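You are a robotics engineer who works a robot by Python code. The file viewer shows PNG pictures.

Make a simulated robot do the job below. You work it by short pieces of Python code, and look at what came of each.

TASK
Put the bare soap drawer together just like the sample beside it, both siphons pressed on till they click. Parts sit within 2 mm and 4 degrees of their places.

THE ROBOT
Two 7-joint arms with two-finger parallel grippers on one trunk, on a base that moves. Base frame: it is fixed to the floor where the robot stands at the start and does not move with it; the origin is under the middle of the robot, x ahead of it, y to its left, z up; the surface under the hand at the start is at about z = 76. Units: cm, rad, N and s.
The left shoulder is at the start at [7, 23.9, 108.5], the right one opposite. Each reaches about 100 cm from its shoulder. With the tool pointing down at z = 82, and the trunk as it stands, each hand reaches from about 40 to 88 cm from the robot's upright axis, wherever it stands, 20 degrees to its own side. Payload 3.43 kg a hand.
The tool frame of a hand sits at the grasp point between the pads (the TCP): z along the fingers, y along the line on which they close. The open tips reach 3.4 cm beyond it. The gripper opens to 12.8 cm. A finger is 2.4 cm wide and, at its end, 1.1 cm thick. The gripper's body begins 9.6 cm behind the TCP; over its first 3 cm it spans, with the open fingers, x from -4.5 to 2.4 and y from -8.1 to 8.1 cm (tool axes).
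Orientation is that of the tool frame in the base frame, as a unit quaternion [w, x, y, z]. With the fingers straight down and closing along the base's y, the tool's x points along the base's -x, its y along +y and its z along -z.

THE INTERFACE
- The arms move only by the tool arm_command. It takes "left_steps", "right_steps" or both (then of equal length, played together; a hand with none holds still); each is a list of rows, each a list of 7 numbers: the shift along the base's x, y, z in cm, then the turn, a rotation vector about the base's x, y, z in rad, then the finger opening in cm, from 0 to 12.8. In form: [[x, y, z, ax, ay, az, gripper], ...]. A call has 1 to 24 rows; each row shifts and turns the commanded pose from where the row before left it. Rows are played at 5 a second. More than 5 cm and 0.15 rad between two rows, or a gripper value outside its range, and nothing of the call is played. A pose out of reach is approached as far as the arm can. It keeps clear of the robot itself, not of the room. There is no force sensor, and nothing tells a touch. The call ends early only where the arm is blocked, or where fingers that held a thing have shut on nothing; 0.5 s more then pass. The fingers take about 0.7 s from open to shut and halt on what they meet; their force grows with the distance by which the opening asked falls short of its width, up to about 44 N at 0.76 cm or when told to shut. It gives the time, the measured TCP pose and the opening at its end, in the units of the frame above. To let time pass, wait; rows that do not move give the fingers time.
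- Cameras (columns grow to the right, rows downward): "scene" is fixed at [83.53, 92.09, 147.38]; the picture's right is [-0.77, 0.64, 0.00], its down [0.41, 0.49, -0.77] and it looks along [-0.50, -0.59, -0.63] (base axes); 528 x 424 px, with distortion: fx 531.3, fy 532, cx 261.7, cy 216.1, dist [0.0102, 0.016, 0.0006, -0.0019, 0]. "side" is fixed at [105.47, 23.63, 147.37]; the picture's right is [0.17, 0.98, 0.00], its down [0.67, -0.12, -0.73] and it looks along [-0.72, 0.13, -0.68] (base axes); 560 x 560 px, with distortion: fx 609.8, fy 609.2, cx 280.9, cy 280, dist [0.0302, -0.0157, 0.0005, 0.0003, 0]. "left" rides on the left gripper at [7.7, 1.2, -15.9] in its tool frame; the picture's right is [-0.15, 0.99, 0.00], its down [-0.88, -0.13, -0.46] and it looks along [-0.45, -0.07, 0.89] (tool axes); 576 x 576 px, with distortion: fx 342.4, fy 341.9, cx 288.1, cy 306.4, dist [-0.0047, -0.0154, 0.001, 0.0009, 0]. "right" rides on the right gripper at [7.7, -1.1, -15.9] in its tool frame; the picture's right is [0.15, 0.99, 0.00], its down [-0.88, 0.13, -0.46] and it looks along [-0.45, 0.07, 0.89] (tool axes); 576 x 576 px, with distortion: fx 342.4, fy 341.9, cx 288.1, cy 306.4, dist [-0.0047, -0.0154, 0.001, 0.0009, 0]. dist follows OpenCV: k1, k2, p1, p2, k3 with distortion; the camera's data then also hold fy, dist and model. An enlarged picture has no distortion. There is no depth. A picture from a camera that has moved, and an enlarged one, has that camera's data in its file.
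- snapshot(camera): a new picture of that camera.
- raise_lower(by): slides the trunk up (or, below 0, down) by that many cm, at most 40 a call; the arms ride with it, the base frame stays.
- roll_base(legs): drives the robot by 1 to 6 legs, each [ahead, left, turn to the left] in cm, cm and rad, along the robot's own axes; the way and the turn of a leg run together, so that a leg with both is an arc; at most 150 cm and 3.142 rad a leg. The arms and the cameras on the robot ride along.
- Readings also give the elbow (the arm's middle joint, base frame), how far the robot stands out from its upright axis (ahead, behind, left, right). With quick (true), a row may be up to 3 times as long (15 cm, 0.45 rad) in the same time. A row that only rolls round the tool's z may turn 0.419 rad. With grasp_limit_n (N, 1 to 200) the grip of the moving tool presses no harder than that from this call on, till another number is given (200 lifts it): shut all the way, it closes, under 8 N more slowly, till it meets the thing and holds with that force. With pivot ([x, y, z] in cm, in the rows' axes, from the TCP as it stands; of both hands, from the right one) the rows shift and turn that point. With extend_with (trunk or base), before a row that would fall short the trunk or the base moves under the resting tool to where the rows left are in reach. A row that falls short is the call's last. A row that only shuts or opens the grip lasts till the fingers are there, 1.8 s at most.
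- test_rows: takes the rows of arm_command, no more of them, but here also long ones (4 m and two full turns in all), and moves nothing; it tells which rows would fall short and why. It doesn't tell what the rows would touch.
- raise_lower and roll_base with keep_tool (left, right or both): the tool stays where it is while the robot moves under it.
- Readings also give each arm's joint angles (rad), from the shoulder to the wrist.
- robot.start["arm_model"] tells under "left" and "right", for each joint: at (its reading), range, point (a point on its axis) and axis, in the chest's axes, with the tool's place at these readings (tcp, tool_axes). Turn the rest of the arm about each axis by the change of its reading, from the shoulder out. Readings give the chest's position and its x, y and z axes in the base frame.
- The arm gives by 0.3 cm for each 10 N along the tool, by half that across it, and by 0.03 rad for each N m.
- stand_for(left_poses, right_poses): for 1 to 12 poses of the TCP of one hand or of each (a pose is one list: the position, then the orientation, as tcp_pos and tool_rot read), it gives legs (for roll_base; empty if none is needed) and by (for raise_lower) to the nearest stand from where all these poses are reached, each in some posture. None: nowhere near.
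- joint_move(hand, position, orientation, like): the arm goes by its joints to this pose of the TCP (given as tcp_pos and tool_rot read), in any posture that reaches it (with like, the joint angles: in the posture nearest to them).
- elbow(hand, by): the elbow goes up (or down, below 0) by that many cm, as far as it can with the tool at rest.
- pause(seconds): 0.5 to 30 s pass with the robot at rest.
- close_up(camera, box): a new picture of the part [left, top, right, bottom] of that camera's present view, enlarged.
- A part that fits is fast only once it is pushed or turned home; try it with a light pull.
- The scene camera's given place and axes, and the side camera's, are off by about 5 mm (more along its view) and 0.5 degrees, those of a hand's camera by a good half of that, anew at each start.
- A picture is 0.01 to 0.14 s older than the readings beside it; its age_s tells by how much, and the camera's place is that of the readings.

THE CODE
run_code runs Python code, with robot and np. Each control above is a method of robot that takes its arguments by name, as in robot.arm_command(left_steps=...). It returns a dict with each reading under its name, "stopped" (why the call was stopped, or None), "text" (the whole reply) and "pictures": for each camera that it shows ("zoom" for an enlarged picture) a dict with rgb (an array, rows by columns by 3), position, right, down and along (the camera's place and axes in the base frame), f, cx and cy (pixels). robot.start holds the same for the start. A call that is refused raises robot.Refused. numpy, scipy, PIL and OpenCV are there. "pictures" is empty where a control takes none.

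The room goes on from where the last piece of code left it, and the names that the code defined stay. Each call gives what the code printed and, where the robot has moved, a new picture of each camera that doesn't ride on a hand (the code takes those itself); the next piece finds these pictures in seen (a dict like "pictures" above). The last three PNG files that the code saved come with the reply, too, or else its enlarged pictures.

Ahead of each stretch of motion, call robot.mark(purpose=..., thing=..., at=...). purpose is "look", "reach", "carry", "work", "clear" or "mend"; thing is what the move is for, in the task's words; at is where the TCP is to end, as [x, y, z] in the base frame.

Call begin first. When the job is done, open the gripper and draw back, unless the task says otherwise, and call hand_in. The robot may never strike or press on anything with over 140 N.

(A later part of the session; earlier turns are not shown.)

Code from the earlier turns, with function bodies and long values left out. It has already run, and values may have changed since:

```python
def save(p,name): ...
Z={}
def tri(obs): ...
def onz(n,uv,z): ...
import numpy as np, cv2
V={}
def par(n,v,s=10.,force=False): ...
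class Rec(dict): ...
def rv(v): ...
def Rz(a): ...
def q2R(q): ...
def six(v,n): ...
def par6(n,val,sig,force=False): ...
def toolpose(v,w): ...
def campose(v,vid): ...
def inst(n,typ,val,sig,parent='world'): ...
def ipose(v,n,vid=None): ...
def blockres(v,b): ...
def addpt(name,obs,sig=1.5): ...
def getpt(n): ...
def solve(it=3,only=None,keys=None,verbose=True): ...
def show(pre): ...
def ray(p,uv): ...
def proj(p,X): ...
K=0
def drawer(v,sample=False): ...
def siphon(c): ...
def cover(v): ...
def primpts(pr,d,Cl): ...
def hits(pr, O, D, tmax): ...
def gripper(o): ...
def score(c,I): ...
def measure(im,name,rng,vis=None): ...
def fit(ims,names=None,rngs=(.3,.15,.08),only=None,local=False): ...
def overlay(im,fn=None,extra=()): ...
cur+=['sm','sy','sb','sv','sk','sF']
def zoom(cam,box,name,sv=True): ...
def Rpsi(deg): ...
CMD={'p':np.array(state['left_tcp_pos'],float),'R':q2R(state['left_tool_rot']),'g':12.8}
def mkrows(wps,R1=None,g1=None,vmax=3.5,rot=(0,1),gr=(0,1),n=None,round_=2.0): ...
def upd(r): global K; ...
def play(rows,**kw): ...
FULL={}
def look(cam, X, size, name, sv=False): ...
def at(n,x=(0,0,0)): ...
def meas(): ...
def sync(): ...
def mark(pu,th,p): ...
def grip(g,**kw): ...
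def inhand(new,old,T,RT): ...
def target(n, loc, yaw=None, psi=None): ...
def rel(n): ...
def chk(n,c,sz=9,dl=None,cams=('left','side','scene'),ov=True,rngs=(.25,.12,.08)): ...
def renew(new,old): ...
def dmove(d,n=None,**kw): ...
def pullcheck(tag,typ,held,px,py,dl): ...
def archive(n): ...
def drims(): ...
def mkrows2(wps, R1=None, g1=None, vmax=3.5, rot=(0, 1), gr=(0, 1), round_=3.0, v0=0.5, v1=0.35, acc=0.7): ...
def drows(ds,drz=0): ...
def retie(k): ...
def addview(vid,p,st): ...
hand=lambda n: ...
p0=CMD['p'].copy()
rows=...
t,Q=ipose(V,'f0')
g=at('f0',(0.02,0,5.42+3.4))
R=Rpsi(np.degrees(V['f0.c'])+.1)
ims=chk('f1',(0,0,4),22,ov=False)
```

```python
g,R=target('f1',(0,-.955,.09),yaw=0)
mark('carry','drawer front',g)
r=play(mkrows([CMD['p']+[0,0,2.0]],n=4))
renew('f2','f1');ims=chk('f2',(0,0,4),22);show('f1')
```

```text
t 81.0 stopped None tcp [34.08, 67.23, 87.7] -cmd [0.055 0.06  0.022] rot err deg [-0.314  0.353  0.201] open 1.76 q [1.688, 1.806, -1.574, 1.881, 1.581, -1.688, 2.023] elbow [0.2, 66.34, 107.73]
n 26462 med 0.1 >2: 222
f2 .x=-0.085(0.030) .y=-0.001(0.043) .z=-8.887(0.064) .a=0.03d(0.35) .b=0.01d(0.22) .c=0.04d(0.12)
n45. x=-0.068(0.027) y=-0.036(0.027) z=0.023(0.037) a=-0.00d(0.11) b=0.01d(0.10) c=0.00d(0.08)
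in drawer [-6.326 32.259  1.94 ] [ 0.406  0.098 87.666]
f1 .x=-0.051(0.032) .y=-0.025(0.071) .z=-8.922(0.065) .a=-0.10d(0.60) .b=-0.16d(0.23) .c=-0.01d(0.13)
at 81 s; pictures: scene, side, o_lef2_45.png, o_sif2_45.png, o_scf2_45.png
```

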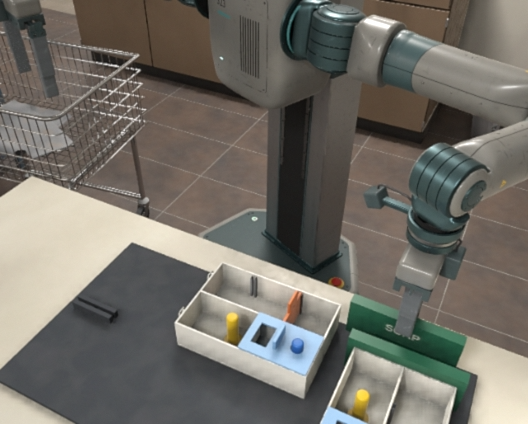

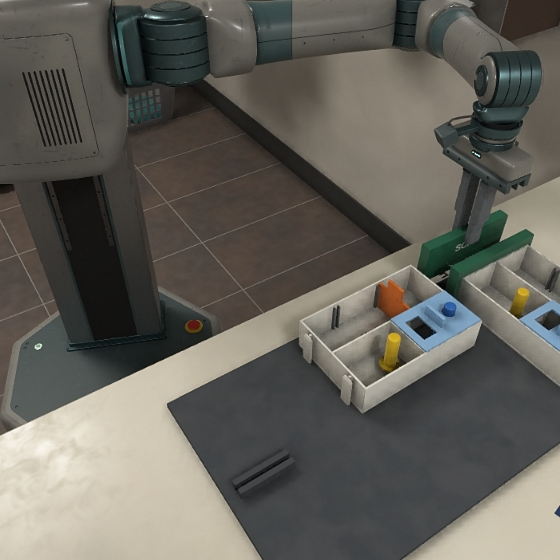

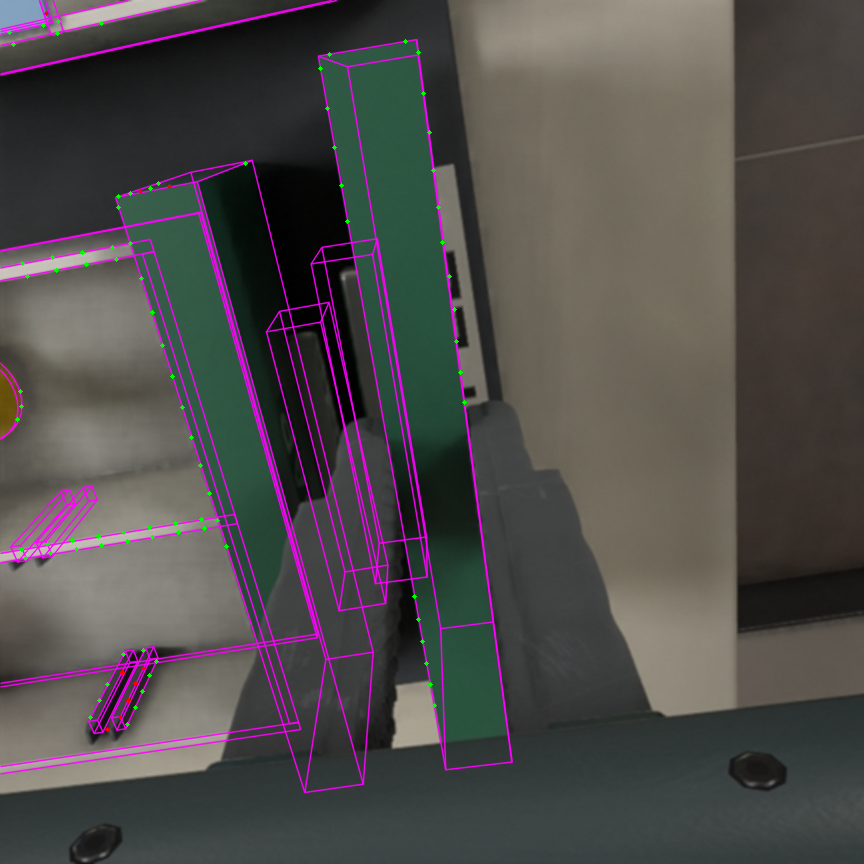

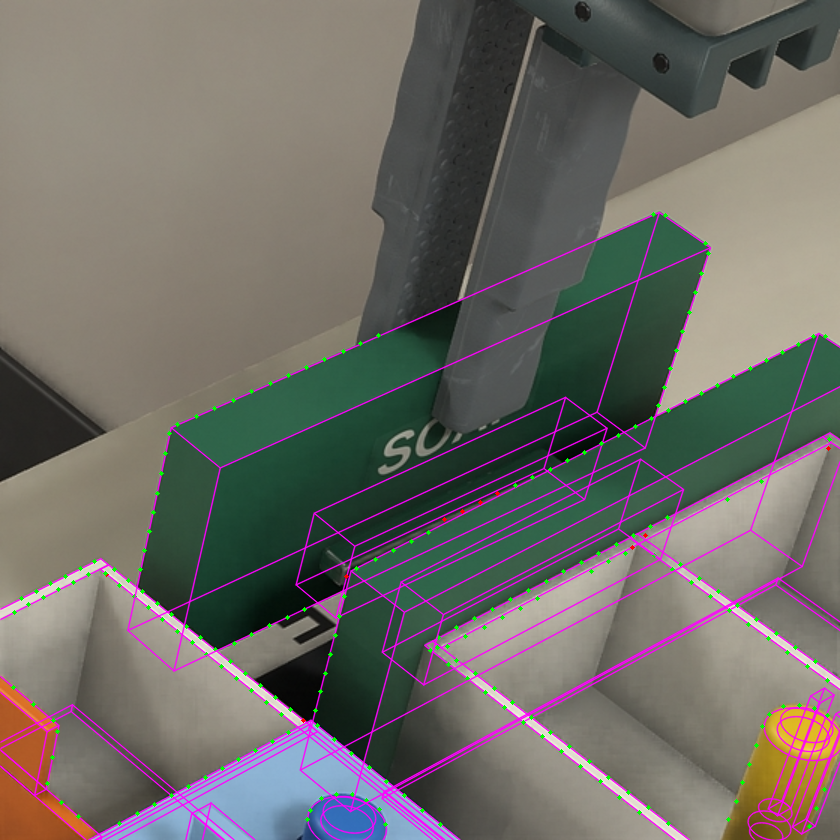

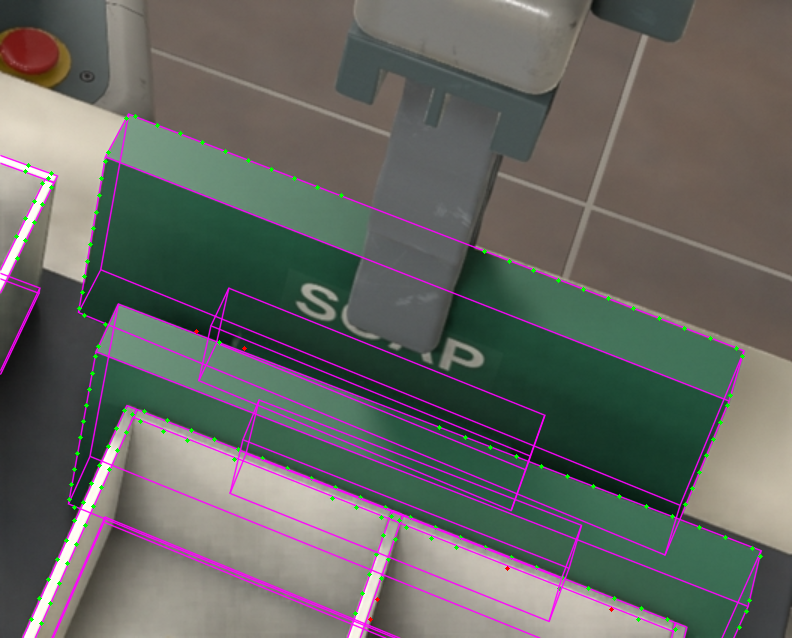

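```python
p0=CMD['p'].copy()
g,R=target('f2',(0,-.96,5.8),yaw=0)
rows=mkrows2([[p0[0],p0[1],96.2],[g[0],g[1],96.2],g],R,round_=3,vmax=3.3,rot=(.17,.9));print(len(rows))
print(robot.test_rows(left_steps=rows)['text'])
r=play(rows)
if not r['stopped']:
    renew('f3','f2');ims=chk('f3',(0,0,2),23,(0,6,5),ov=False)
    ims+=[look('side',at('dr',(4.5,-1,5.5)),12,'sr'),look('side',at('dr',(-4.5,-1,5.5)),12,'sr2'),look('scene',at('dr',(4.5,-1,6.5)),14,'cr'),look('scene',at('dr',(-4.5,-1,6.5)),14,'cr2'),look('left',at('dr',(-6,-1,7.5)),10,'lr')]
    fit(ims,rngs=(.12,.08));show('f3');show('dr.');show('sF');print(rel('f3'),ipose(V,'dr')[1].T@(meas()[0]-CMD['p']))
    overlay(ims[1]);overlay(ims[2]);overlay(ims[-1])
```

```text
20
every row is in reach
t 85.3 stopped None tcp [53.5, 39.41, 91.47] -cmd [ 0.084  0.138 -0.073] rot err deg [0.2   0.295 0.09 ] open 1.76 q [1.658, 1.133, -1.487, 1.951, 1.662, -1.71, 1.244] elbow [28.17, 61.41, 110.75]
n 27285 med 0.1 >2: 239
f3 .x=-0.096(0.028) .y=0.017(0.025) .z=-8.854(0.056) .a=0.11d(0.18) .b=-0.05d(0.23) .c=0.04d(0.09)
n46. x=-0.105(0.023) y=-0.011(0.022) z=0.033(0.027) a=0.06d(0.08) b=-0.01d(0.09) c=0.10d(0.06)
in drawer [-0.076 -0.905  5.846] [ 0.031 -0.397  0.136]
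n 27843 med 0.101 >2: 243
f3 .x=-0.087(0.018) .y=0.023(0.017) .z=-8.873(0.051) .a=0.11d(0.10) .b=-0.02d(0.12) .c=0.04d(0.07)
dr. x=52.962(0.014) y=40.125(0.014) z=0.000(0.000) a=0.00d(0.00) b=0.00d(0.00) c=24.01d(0.04)
sF .x=-0.000(0.007) .y=-0.962(0.007) .z=0.082(0.012) .a=0.00d(0.00) .b=0.00d(0.00) .c=0.00d(0.00)
(array([-0.077, -0.909,  5.836]), array([ 0.009, -0.375,  0.114])) [-0.053 -0.008  0.02 ]
at 85 s; pictures: scene, side, o_sif3_46.png, o_scf3_46.png, o_lr46.png
```

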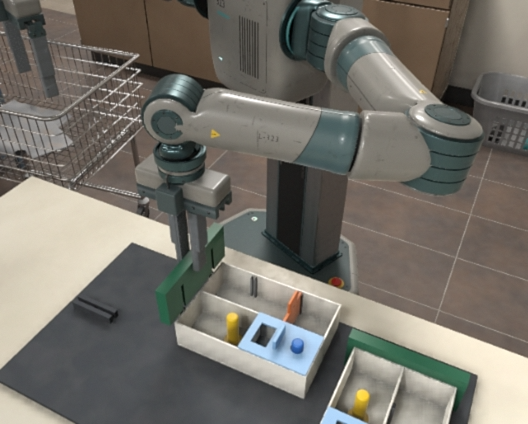

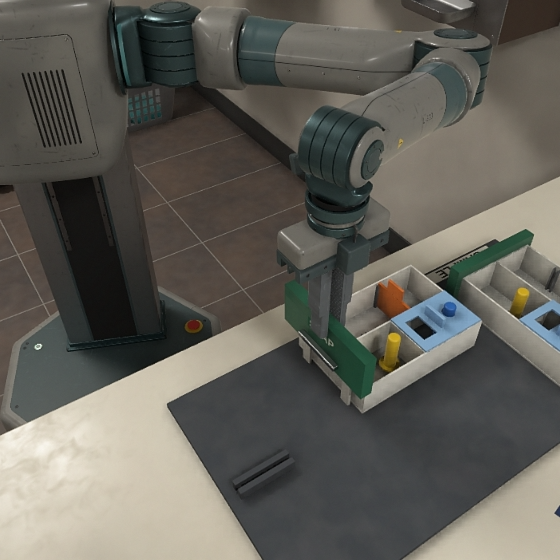

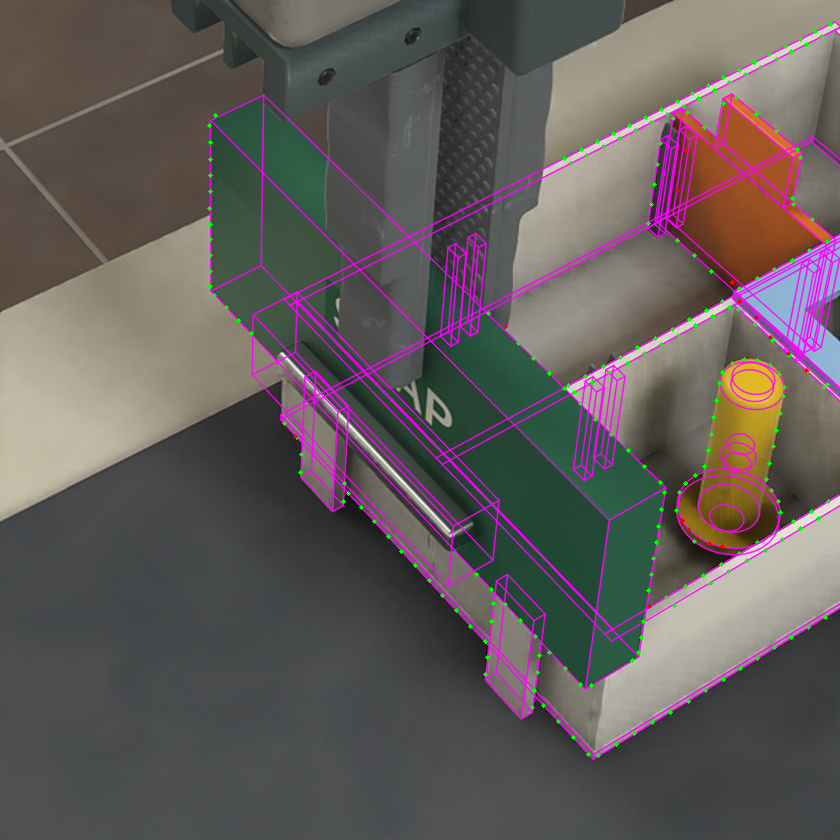

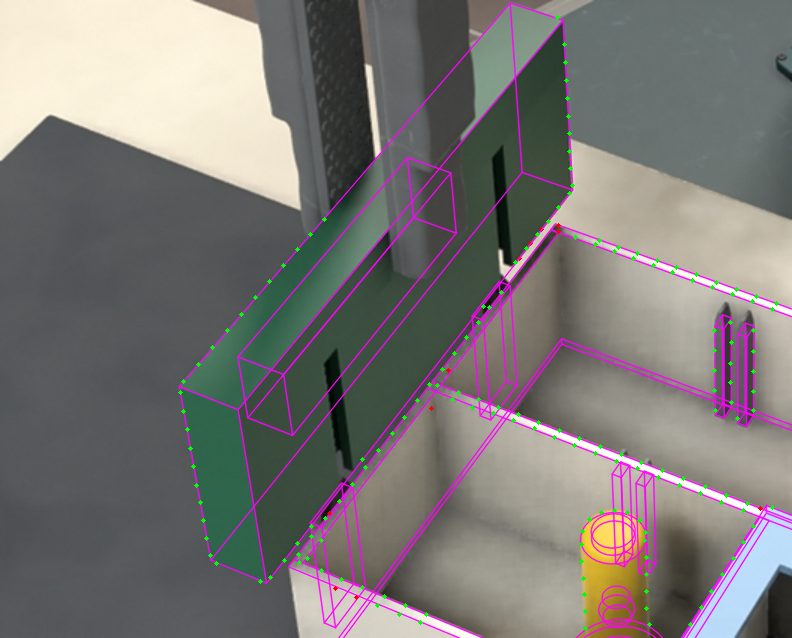

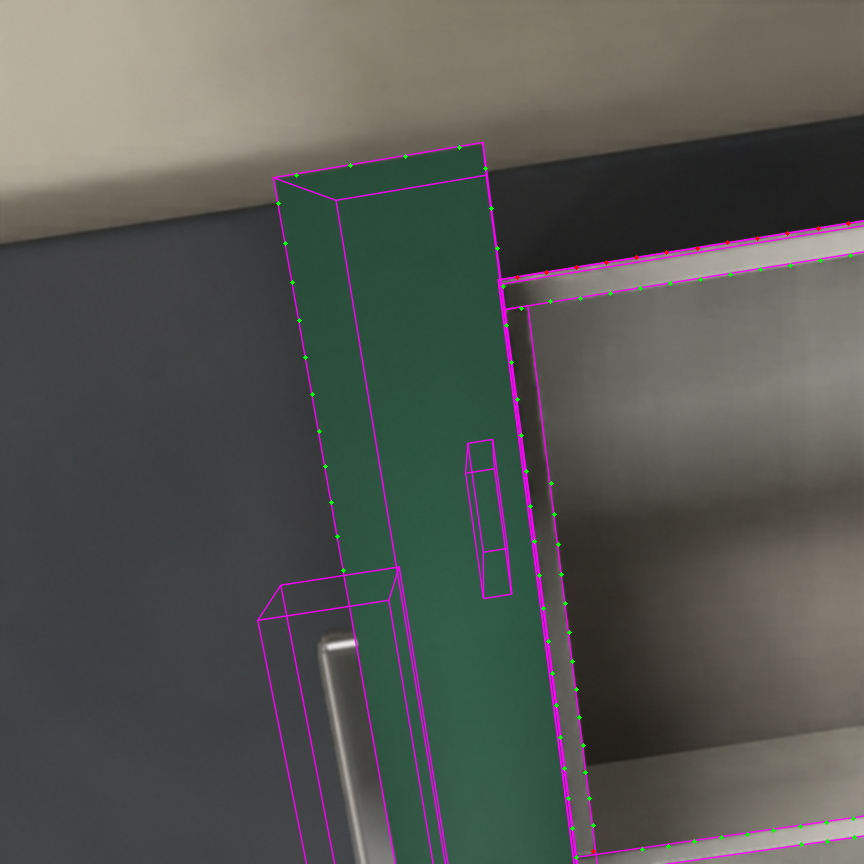

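```python
rows=drows([[.06,-.045,-.08],[0,0,-.14],[0,0,-.2],[0,0,-.25],[0,0,-.3],[0,0,-.3]])
rows[0][3:6]=map(float,ipose(V,'dr')[1]@np.radians([-.35,0,-.08]))
r=play(rows)
def chkF(new,old):
    archive('dr');renew(new,old);ims=chk(new,(0,0,2),23,(0,6,5),ov=False)
    ims+=[look('side',at(new,(4.5,0,1.5)),12,'sr'),look('side',at(new,(-5.5,0,1.5)),12,'sr2'),look('scene',at(new,(5.5,0,2.5)),14,'cr'),look('scene',at(new,(-4.5,0,2.5)),14,'cr2'),look('left',at(new,(-6,0,4)),10,'lr')]
    fit(ims,rngs=(.12,.08));show(new);show('dr.');print(rel(new),ipose(V,'dr')[1].T@(meas()[0]-CMD['p']))
    save(Z[ims[1]],'a.png');save(Z[ims[2]],'b.png');overlay(ims[-1]);return ims
ims=chkF('f4','f3')
```

```text
t 86.7 stopped None tcp [53.7, 39.16, 90.87] -cmd [ 0.211 -0.095  0.597] rot err deg [0.367 0.054 0.17 ] open 1.76 q [1.642, 1.131, -1.489, 1.95, 1.649, -1.693, 1.243] elbow [28.04, 61.23, 109.98]
n 28669 med 0.101 >2: 250
f4 .x=-0.098(0.028) .y=0.022(0.025) .z=-8.856(0.055) .a=0.11d(0.19) .b=0.09d(0.23) .c=0.01d(0.09)
n47. x=-0.049(0.023) y=-0.054(0.022) z=-0.004(0.027) a=-0.01d(0.09) b=-0.01d(0.09) c=0.07d(0.07)
in drawer [ 0.047 -1.154  5.144] [-0.006 -0.066  0.012]
n 29209 med 0.102 >2: 258
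f4 .x=-0.101(0.018) .y=0.014(0.017) .z=-8.851(0.050) .a=0.02d(0.10) .b=0.12d(0.12) .c=-0.01d(0.07)
dr. x=52.965(0.014) y=40.132(0.015) z=0.000(0.000) a=0.00d(0.00) b=0.00d(0.00) c=24.08d(0.06)
(array([ 0.041, -1.17 ,  5.145]), array([ 0.018, -0.011, -0.008])) [ 0.005 -0.167  0.579]
at 87 s; pictures: scene, side, a.png, b.png, o_lr47.png
```

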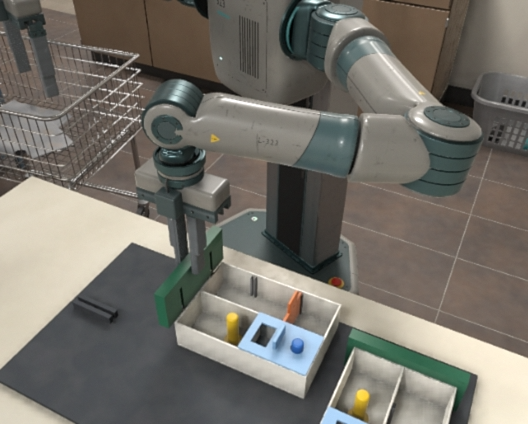

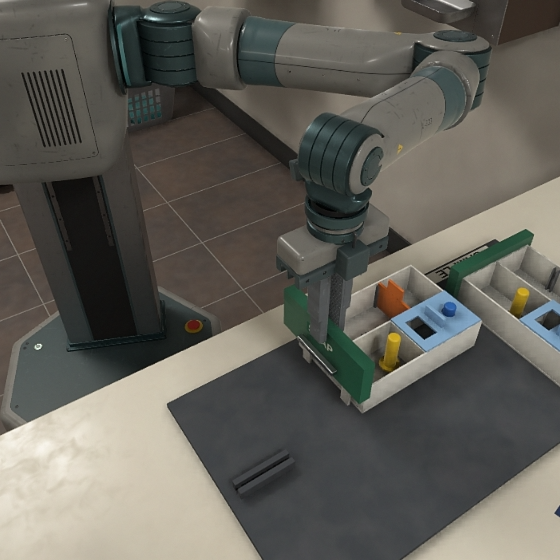

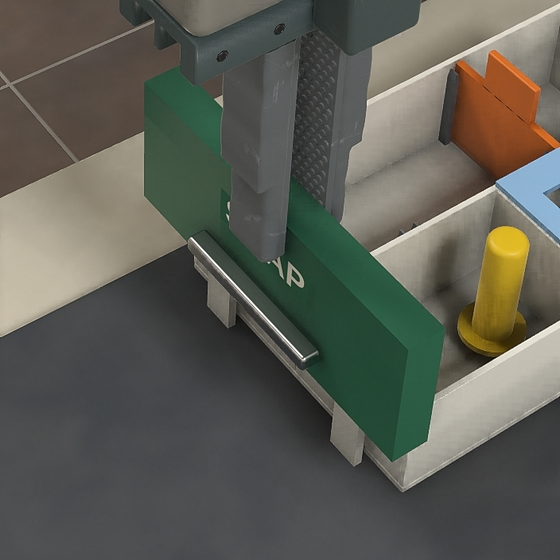

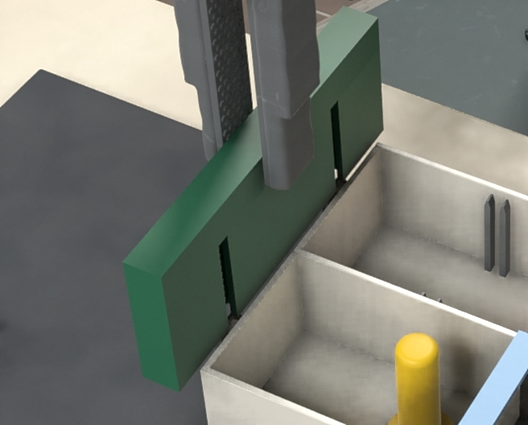

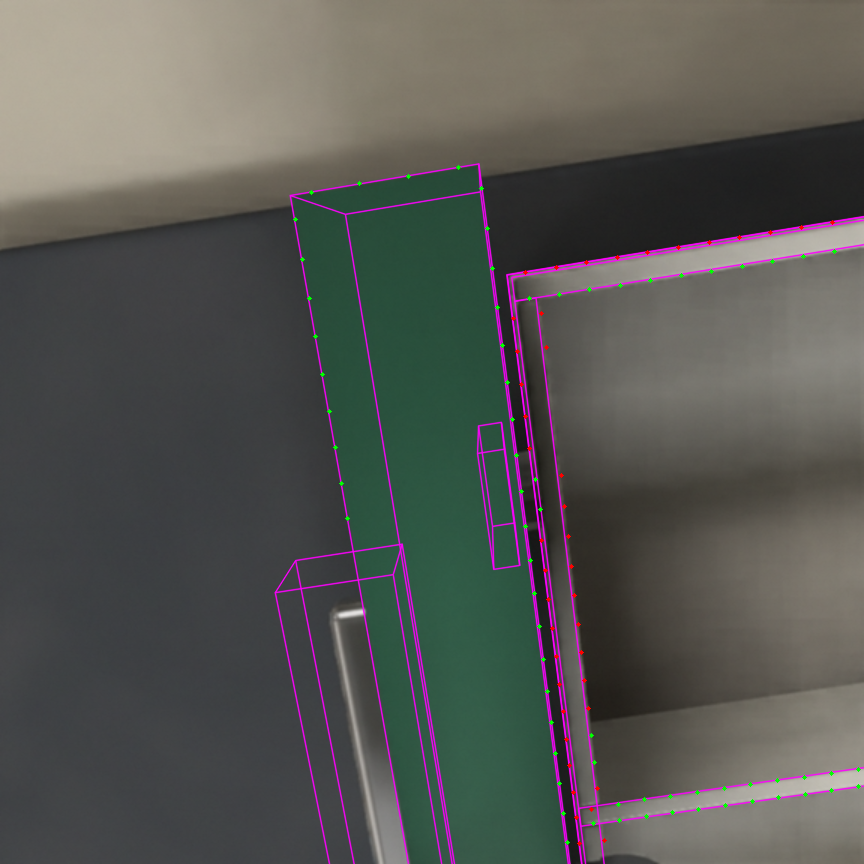

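```python
g,_=target('f4',(0,-.96,4.5),yaw=0)
mark('mend','drawer front',g)
r=play(drows([[0,0,.4],[0,0,.28],[0,.07,0]]))
ims=chkF('f5','f4')
```

```text
t 87.5 stopped None tcp [53.37, 39.2, 90.97] -cmd [-0.091 -0.119  0.017] rot err deg [ 0.278 -0.082  0.17 ] open 1.76 q [1.642, 1.136, -1.485, 1.953, 1.651, -1.693, 1.241] elbow [27.86, 61.43, 109.96]
n 30009 med 0.102 >2: 272
f5 .x=-0.105(0.029) .y=0.009(0.027) .z=-8.863(0.057) .a=0.00d(0.21) .b=0.17d(0.25) .c=-0.05d(0.09)
n48. x=0.005(0.022) y=0.027(0.021) z=-0.012(0.027) a=0.05d(0.09) b=0.01d(0.09) c=0.05d(0.07)
in drawer [-0.005 -1.092  5.177] [-0.019  0.12  -0.012]
n 30540 med 0.102 >2: 275
f5 .x=-0.109(0.018) .y=0.012(0.017) .z=-8.867(0.049) .a=0.03d(0.11) .b=0.19d(0.12) .c=-0.06d(0.07)
dr. x=52.968(0.014) y=40.129(0.014) z=0.000(0.000) a=0.00d(0.00) b=0.00d(0.00) c=24.08d(0.06)
(array([-0.012, -1.095,  5.169]), array([-0.014,  0.063, -0.031])) [-0.055 -0.152 -0.06 ]
at 88 s; pictures: scene, side, a.png, b.png, o_lr48.png
```

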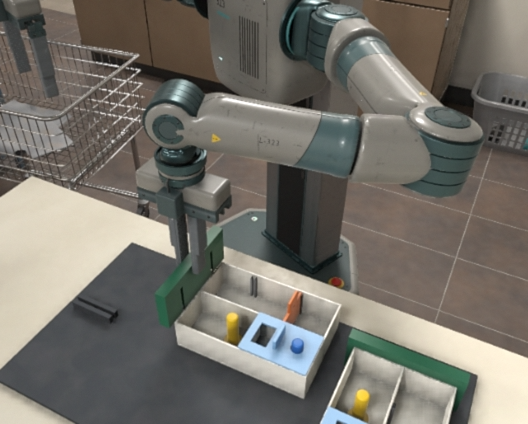

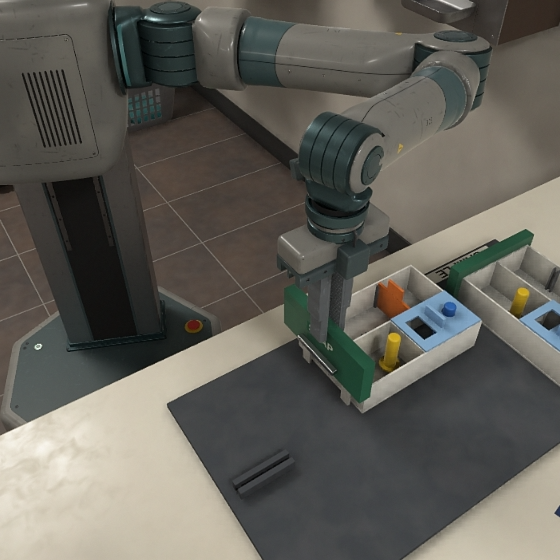

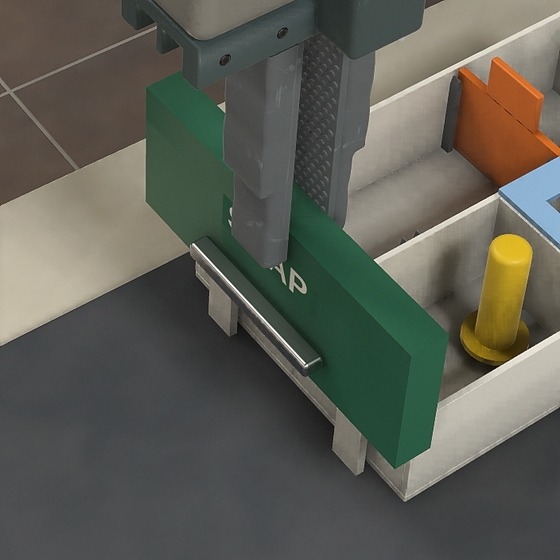

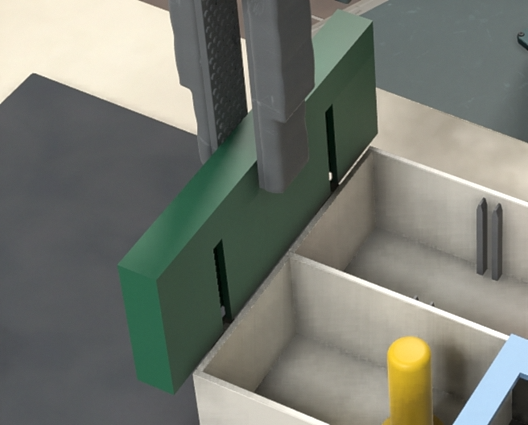

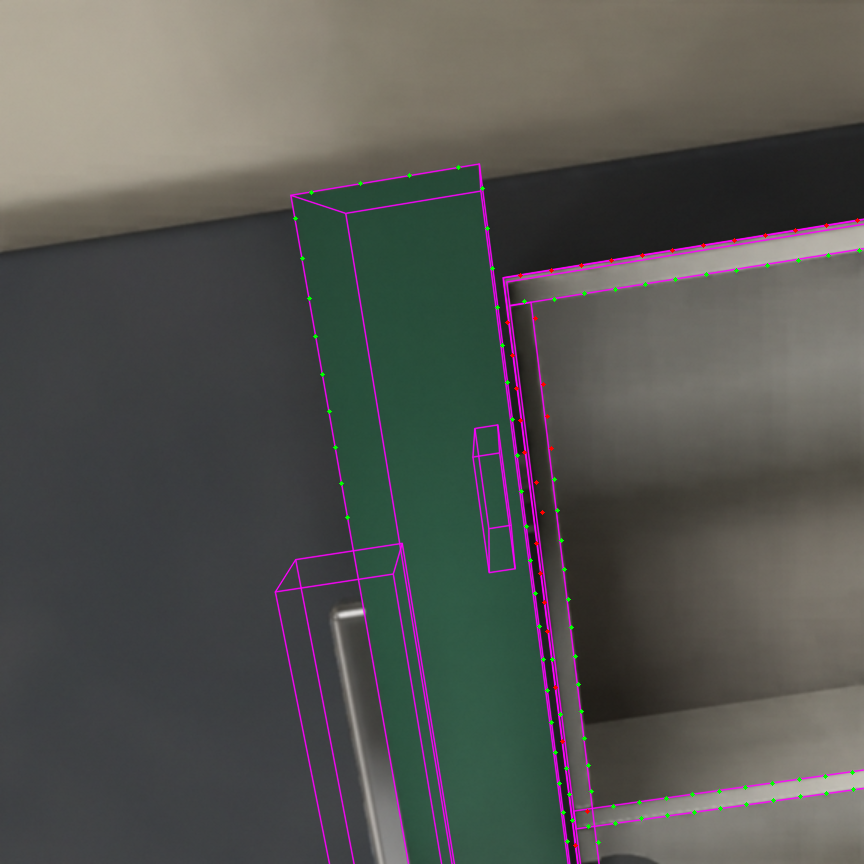

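```python
r=play(drows([[0,.11,0],[0,0,-.08],[0,0,-.14],[0,0,-.2],[0,0,-.25]]))
ims=chkF('f6','f5')
```

```text
t 88.9 stopped None tcp [53.45, 39.28, 90.25] -cmd [ 0.034 -0.14  -0.033] rot err deg [0.255 0.03  0.17 ] open 1.76 q [1.63, 1.14, -1.487, 1.953, 1.642, -1.684, 1.237] elbow [27.9, 61.52, 110.1]
n 31296 med 0.103 >2: 284
f6 .x=-0.087(0.029) .y=0.035(0.027) .z=-8.807(0.056) .a=0.12d(0.22) .b=0.10d(0.25) .c=0.00d(0.09)
n49. x=-0.041(0.022) y=0.049(0.021) z=0.027(0.027) a=0.09d(0.09) b=0.03d(0.09) c=0.05d(0.07)
in drawer [ 0.051 -0.942  4.62 ] [ 0.043 -0.004  0.028]
n 31754 med 0.103 >2: 290
f6 .x=-0.094(0.018) .y=0.038(0.018) .z=-8.817(0.048) .a=0.13d(0.12) .b=0.15d(0.13) .c=-0.00d(0.07)
dr. x=52.983(0.014) y=40.137(0.014) z=0.000(0.000) a=0.00d(0.00) b=0.00d(0.00) c=24.08d(0.06)
(array([ 0.04 , -0.946,  4.611]), array([0.089, 0.003, 0.011])) [ 0.023 -0.132 -0.001]
at 89 s; pictures: scene, side, a.png, b.png, o_lr49.png
```

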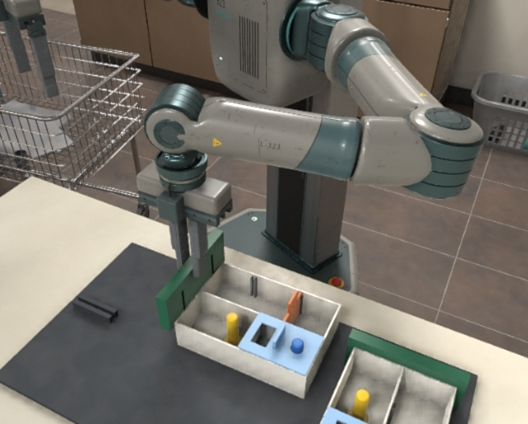

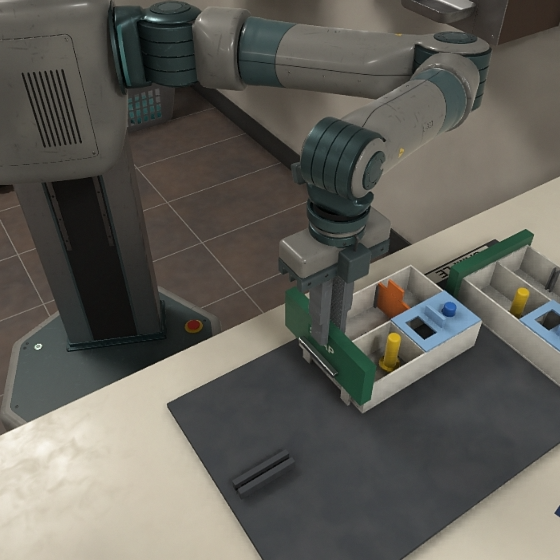

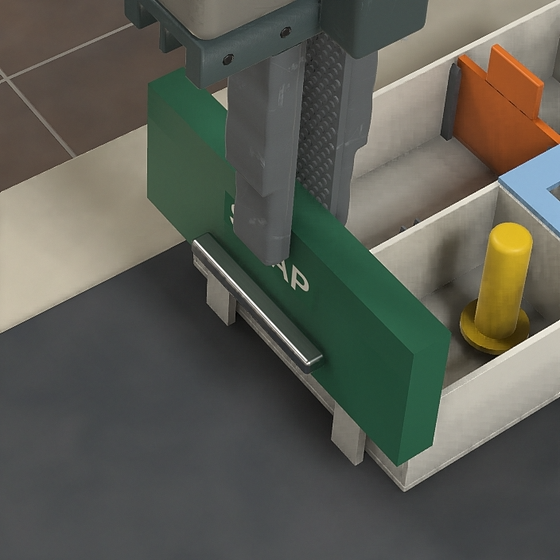

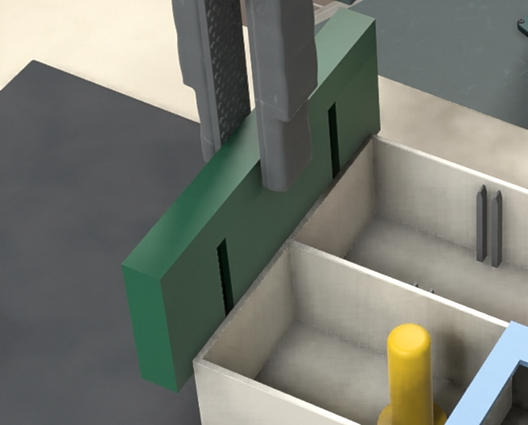

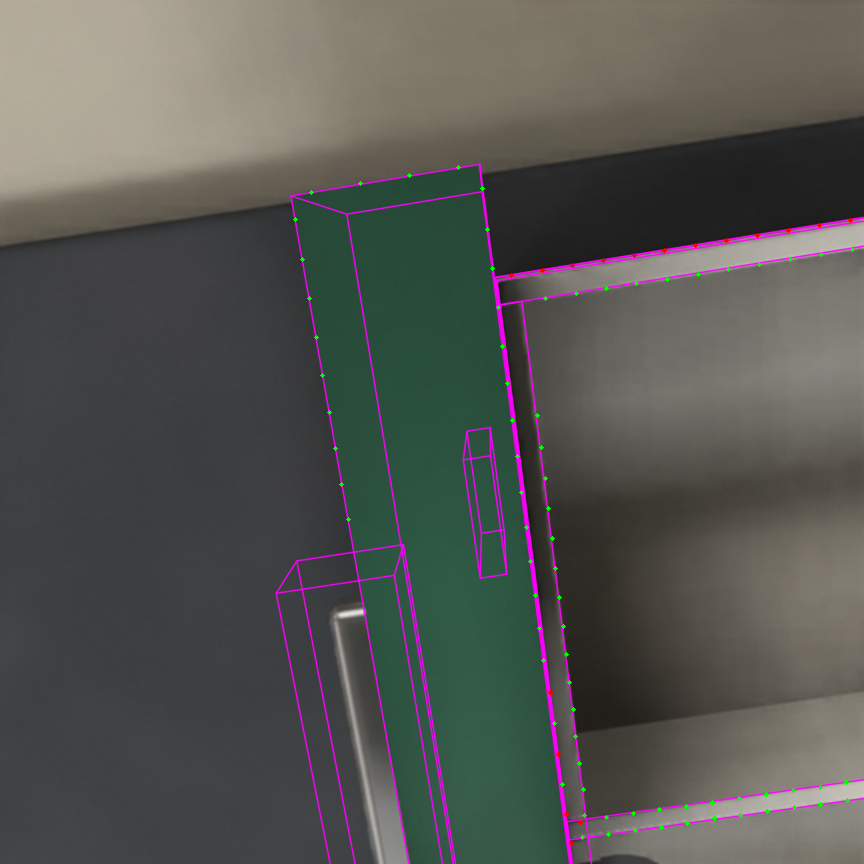

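```python
mark('work','drawer front',meas()[0]-[0,0,4.53])
r=play(drows([[-.02,0,-.35]]+[[0,0,-z] for z in(.55,.7,.7,.7,.65,.5,.38,.27)]))
ims=chkF('f7','f6')
```

```text
t 90.9 stopped None tcp [53.33, 39.36, 85.78] -cmd [-0.068 -0.051  0.297] rot err deg [0.254 0.03  0.282] open 1.76 q [1.548, 1.148, -1.51, 1.967, 1.574, -1.607, 1.237] elbow [27.54, 61.85, 108.45]
n 32443 med 0.103 >2: 294
f7 .x=-0.084(0.032) .y=0.010(0.034) .z=-8.876(0.057) .a=0.05d(0.27) .b=0.05d(0.31) .c=-0.04d(0.09)
n50. x=0.084(0.019) y=0.001(0.019) z=-0.004(0.025) a=0.02d(0.10) b=-0.04d(0.09) c=0.02d(0.07)
in drawer [-0.024 -0.928  0.075] [-0.119  0.082  0.046]
n 32859 med 0.104 >2: 307
f7 .x=-0.089(0.020) .y=0.014(0.021) .z=-8.879(0.048) .a=0.06d(0.15) .b=0.05d(0.16) .c=-0.05d(0.07)
dr. x=52.984(0.013) y=40.144(0.014) z=0.000(0.000) a=0.00d(0.00) b=0.00d(0.00) c=24.08d(0.07)
(array([-0.03 , -0.927,  0.07 ]), array([-0.108,  0.08 ,  0.023])) [-0.045 -0.081  0.322]
at 91 s; pictures: scene, side, a.png, b.png, o_lr50.png
```

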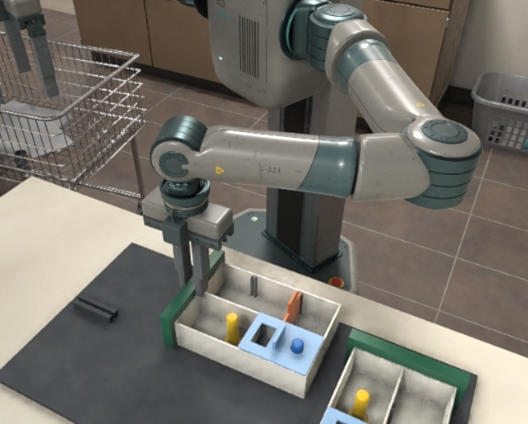

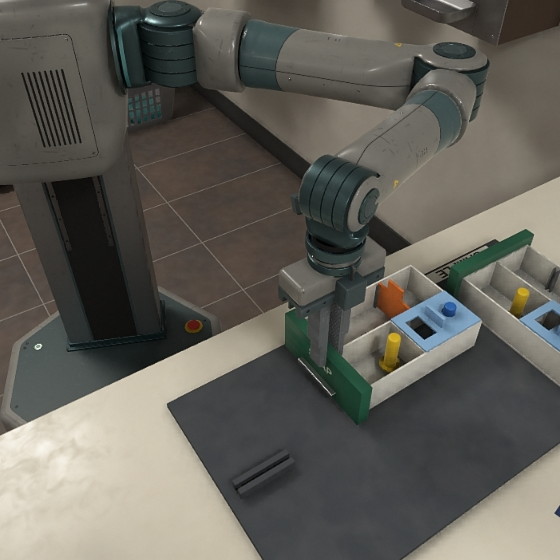

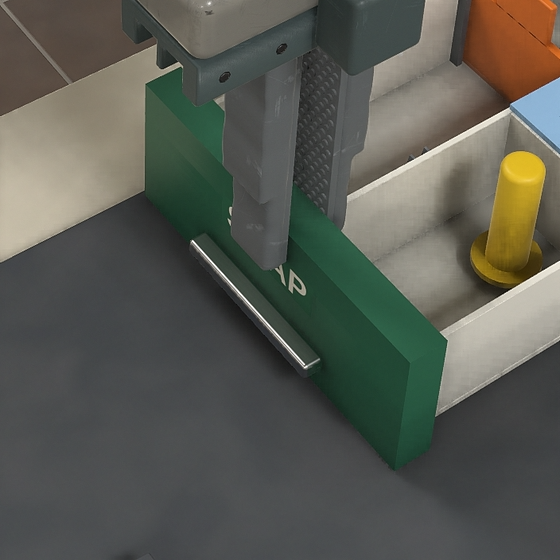

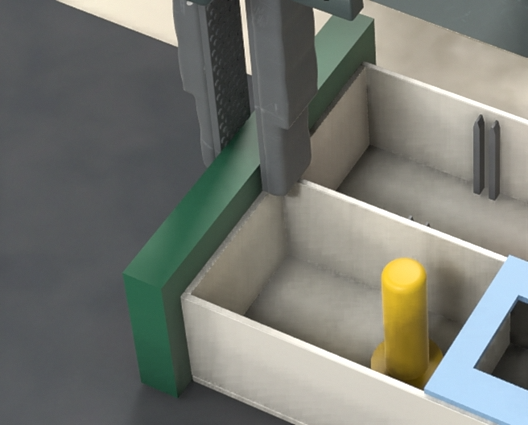

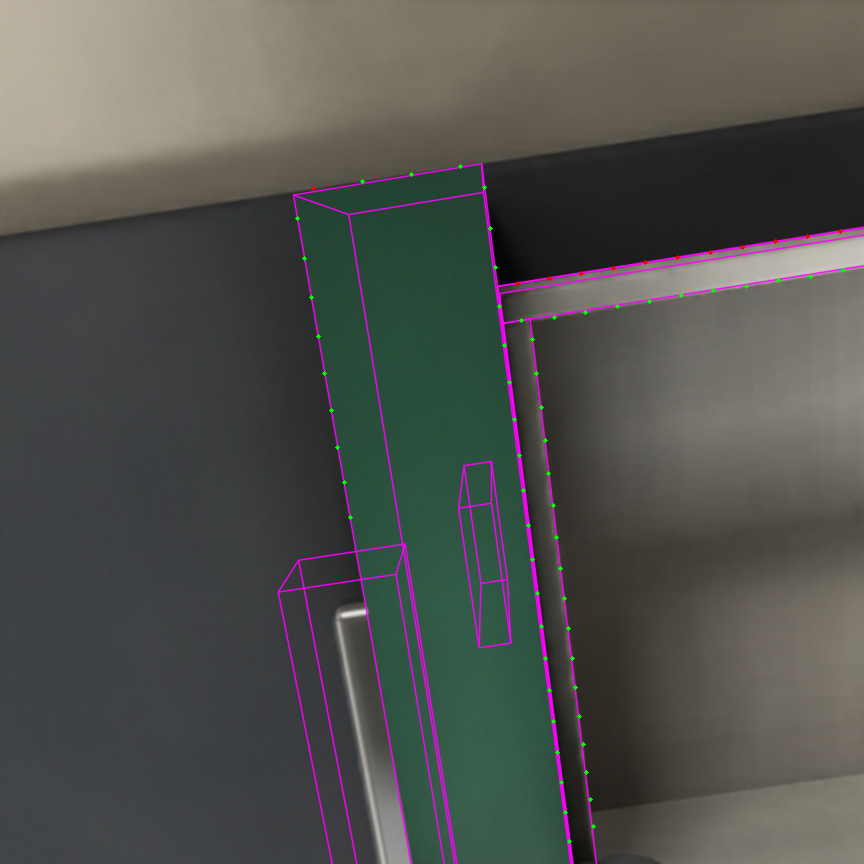

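```python
g=CMD['p']+[-3,-2,15]
mark('clear','drawer front',g)
r=play(drows([[0,0,.32]]))
grip(4.5)
p0=CMD['p'].copy()
r=play(mkrows2([p0+[0,0,6],g],None,8.,gr=(.25,.8),v0=.8,acc=1,v1=.9))
archive('dr')
inst('aF','front',[0,-.94,.08,0,0,0],[.2,.2,.2,.02,.02,.02],'dr');cur[cur.index('f7')]='aF'
ims=drims()+[look('left',at('dr',(0,8,5)),28,'ld'),look('left',at('ak',(0,0,1)),14,'lk'),look('left',at('av',(0,0,4)),12,'lv'),look('left',at('ay',(0,0,3)),10,'ly'),look('left',at('aF',(0,0,6)),20,'lF'),look('side',at('aF',(0,0,3)),20,'sF'),look('scene',at('aF',(0,0,3)),22,'cF'),look('side',at('av',(0,0,4)),12,'sv'),look('scene',at('av',(0,0,4)),14,'cv')]
fit(ims,rngs=(.25,.12,.08))
for a,b in(('ay.','sy.'),('ab.','sb.'),('ak.','sk.'),('av.','sv.'),('aF.','sF.')): show(a);show(b)
show('dr.');show('sm.')
save(Z[ims[0]],'a.png');save(Z[ims[1]],'b.png');save(FULL['left@%d'%K],'l.png')
```

```text
t 91.2 stopped None tcp [53.34, 39.36, 85.78] -cmd [-0.058 -0.051 -0.023] rot err deg [0.142 0.006 0.17 ] open 1.76 q [1.55, 1.147, -1.508, 1.965, 1.576, -1.607, 1.237] elbow [27.54, 61.85, 108.45]
t 91.8 stopped None tcp [53.36, 39.37, 85.79] -cmd [-0.038 -0.041 -0.013] rot err deg [0.119 0.119 0.282] open 4.55 q [1.548, 1.147, -1.508, 1.965, 1.578, -1.607, 1.237] elbow [27.54, 61.85, 108.45]
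t 94.0 stopped None tcp [50.3, 37.35, 100.53] -cmd [-0.098 -0.061  0.047] rot err deg [0.006 0.095 0.282] open 7.95 q [1.791, 1.115, -1.393, 1.993, 1.82, -1.861, 1.344] elbow [28.23, 60.85, 113.75]
n 35869 med 0.103 >2: 347
ay. x=3.684(0.014) y=8.146(0.014) z=1.176(0.019) a=0.01d(0.19) b=-0.07d(0.19) c=0.00d(0.00)
sy. x=3.674(0.005) y=8.133(0.007) z=1.190(0.014) a=0.00d(0.00) b=0.00d(0.00) c=0.00d(0.00)
ab. x=3.681(0.037) y=18.993(0.037) z=1.176(0.021) a=-0.10d(0.40) b=-0.21d(0.39) c=0.00d(0.00)
sb. x=3.670(0.010) y=18.980(0.010) z=1.300(1.000) a=0.00d(0.00) b=0.00d(0.00) c=0.00d(0.00)
ak. x=3.650(0.006) y=16.370(0.010) z=4.801(0.011) a=0.08d(0.10) b=0.03d(0.14) c=-0.27d(0.08)
sk. x=3.665(0.012) y=16.393(0.018) z=4.801(0.024) a=0.00d(0.00) b=0.00d(0.00) c=0.00d(0.00)
av. x=-3.684(0.041) y=15.027(0.015) z=0.378(0.018) a=-0.03d(0.13) b=0.01d(0.35) c=0.22d(0.19)
sv. x=-3.670(0.066) y=14.980(0.077) z=0.404(0.103) a=0.00d(0.00) b=0.00d(0.00) c=0.00d(0.00)
aF. x=-0.027(0.016) y=-0.913(0.016) z=0.040(0.016) a=0.05d(0.14) b=0.00d(0.14) c=0.04d(0.05)
sF. x=0.001(0.006) y=-0.961(0.007) z=0.068(0.011) a=0.00d(0.00) b=0.00d(0.00) c=0.00d(0.00)
dr. x=52.981(0.012) y=40.137(0.013) z=0.000(0.000) a=0.00d(0.00) b=0.00d(0.00) c=24.05d(0.04)
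sm. x=38.736(0.020) y=70.912(0.017) z=0.000(0.000) a=0.00d(0.00) b=0.00d(0.00) c=-66.75d(0.04)
at 94 s; pictures: scene, side, a.png, b.png, l.png
```

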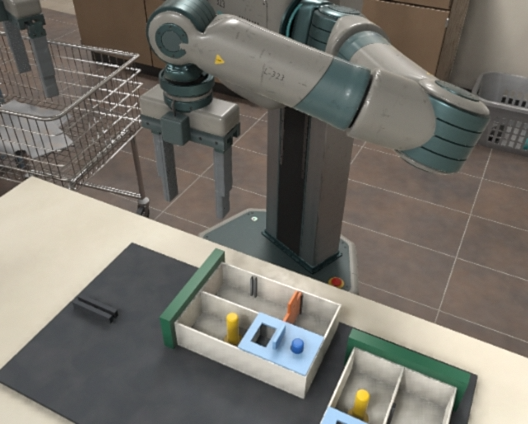

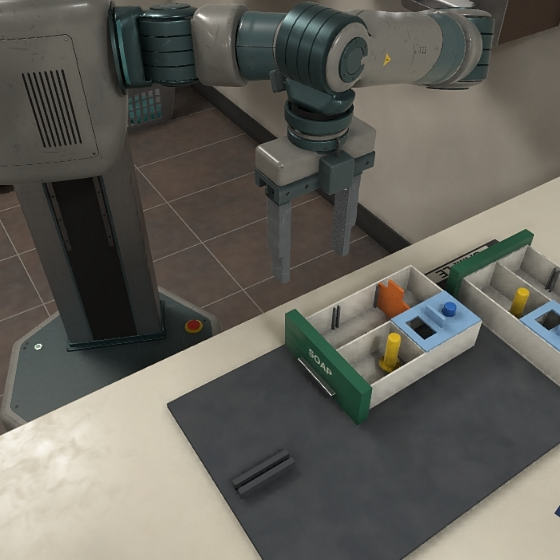

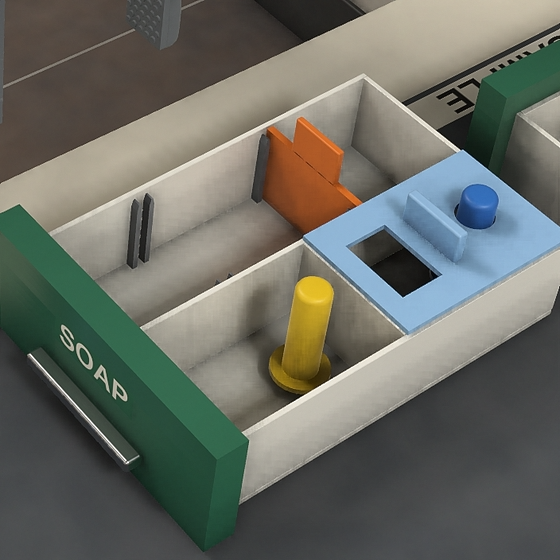

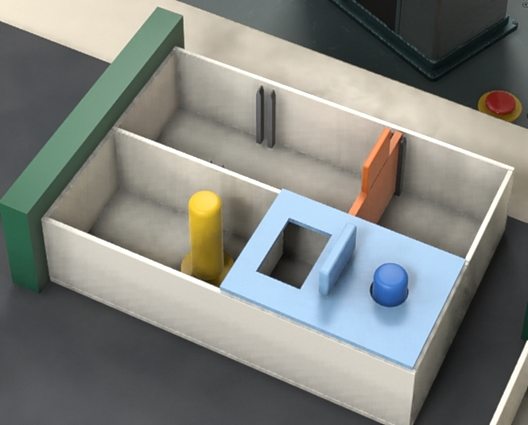

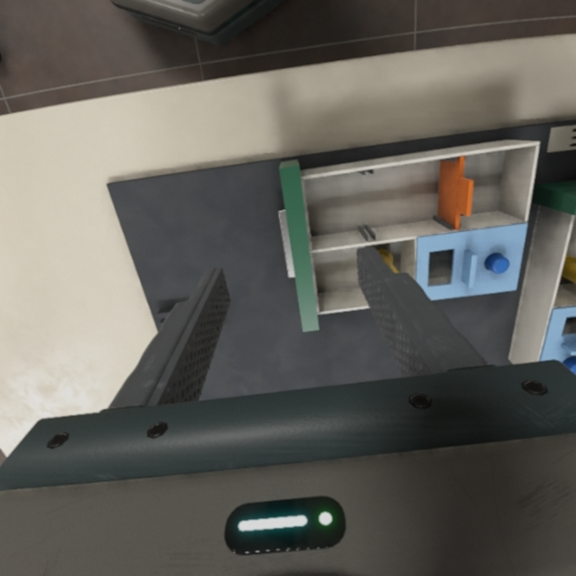

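Request:
hand_in()

```text
Handed in.
```

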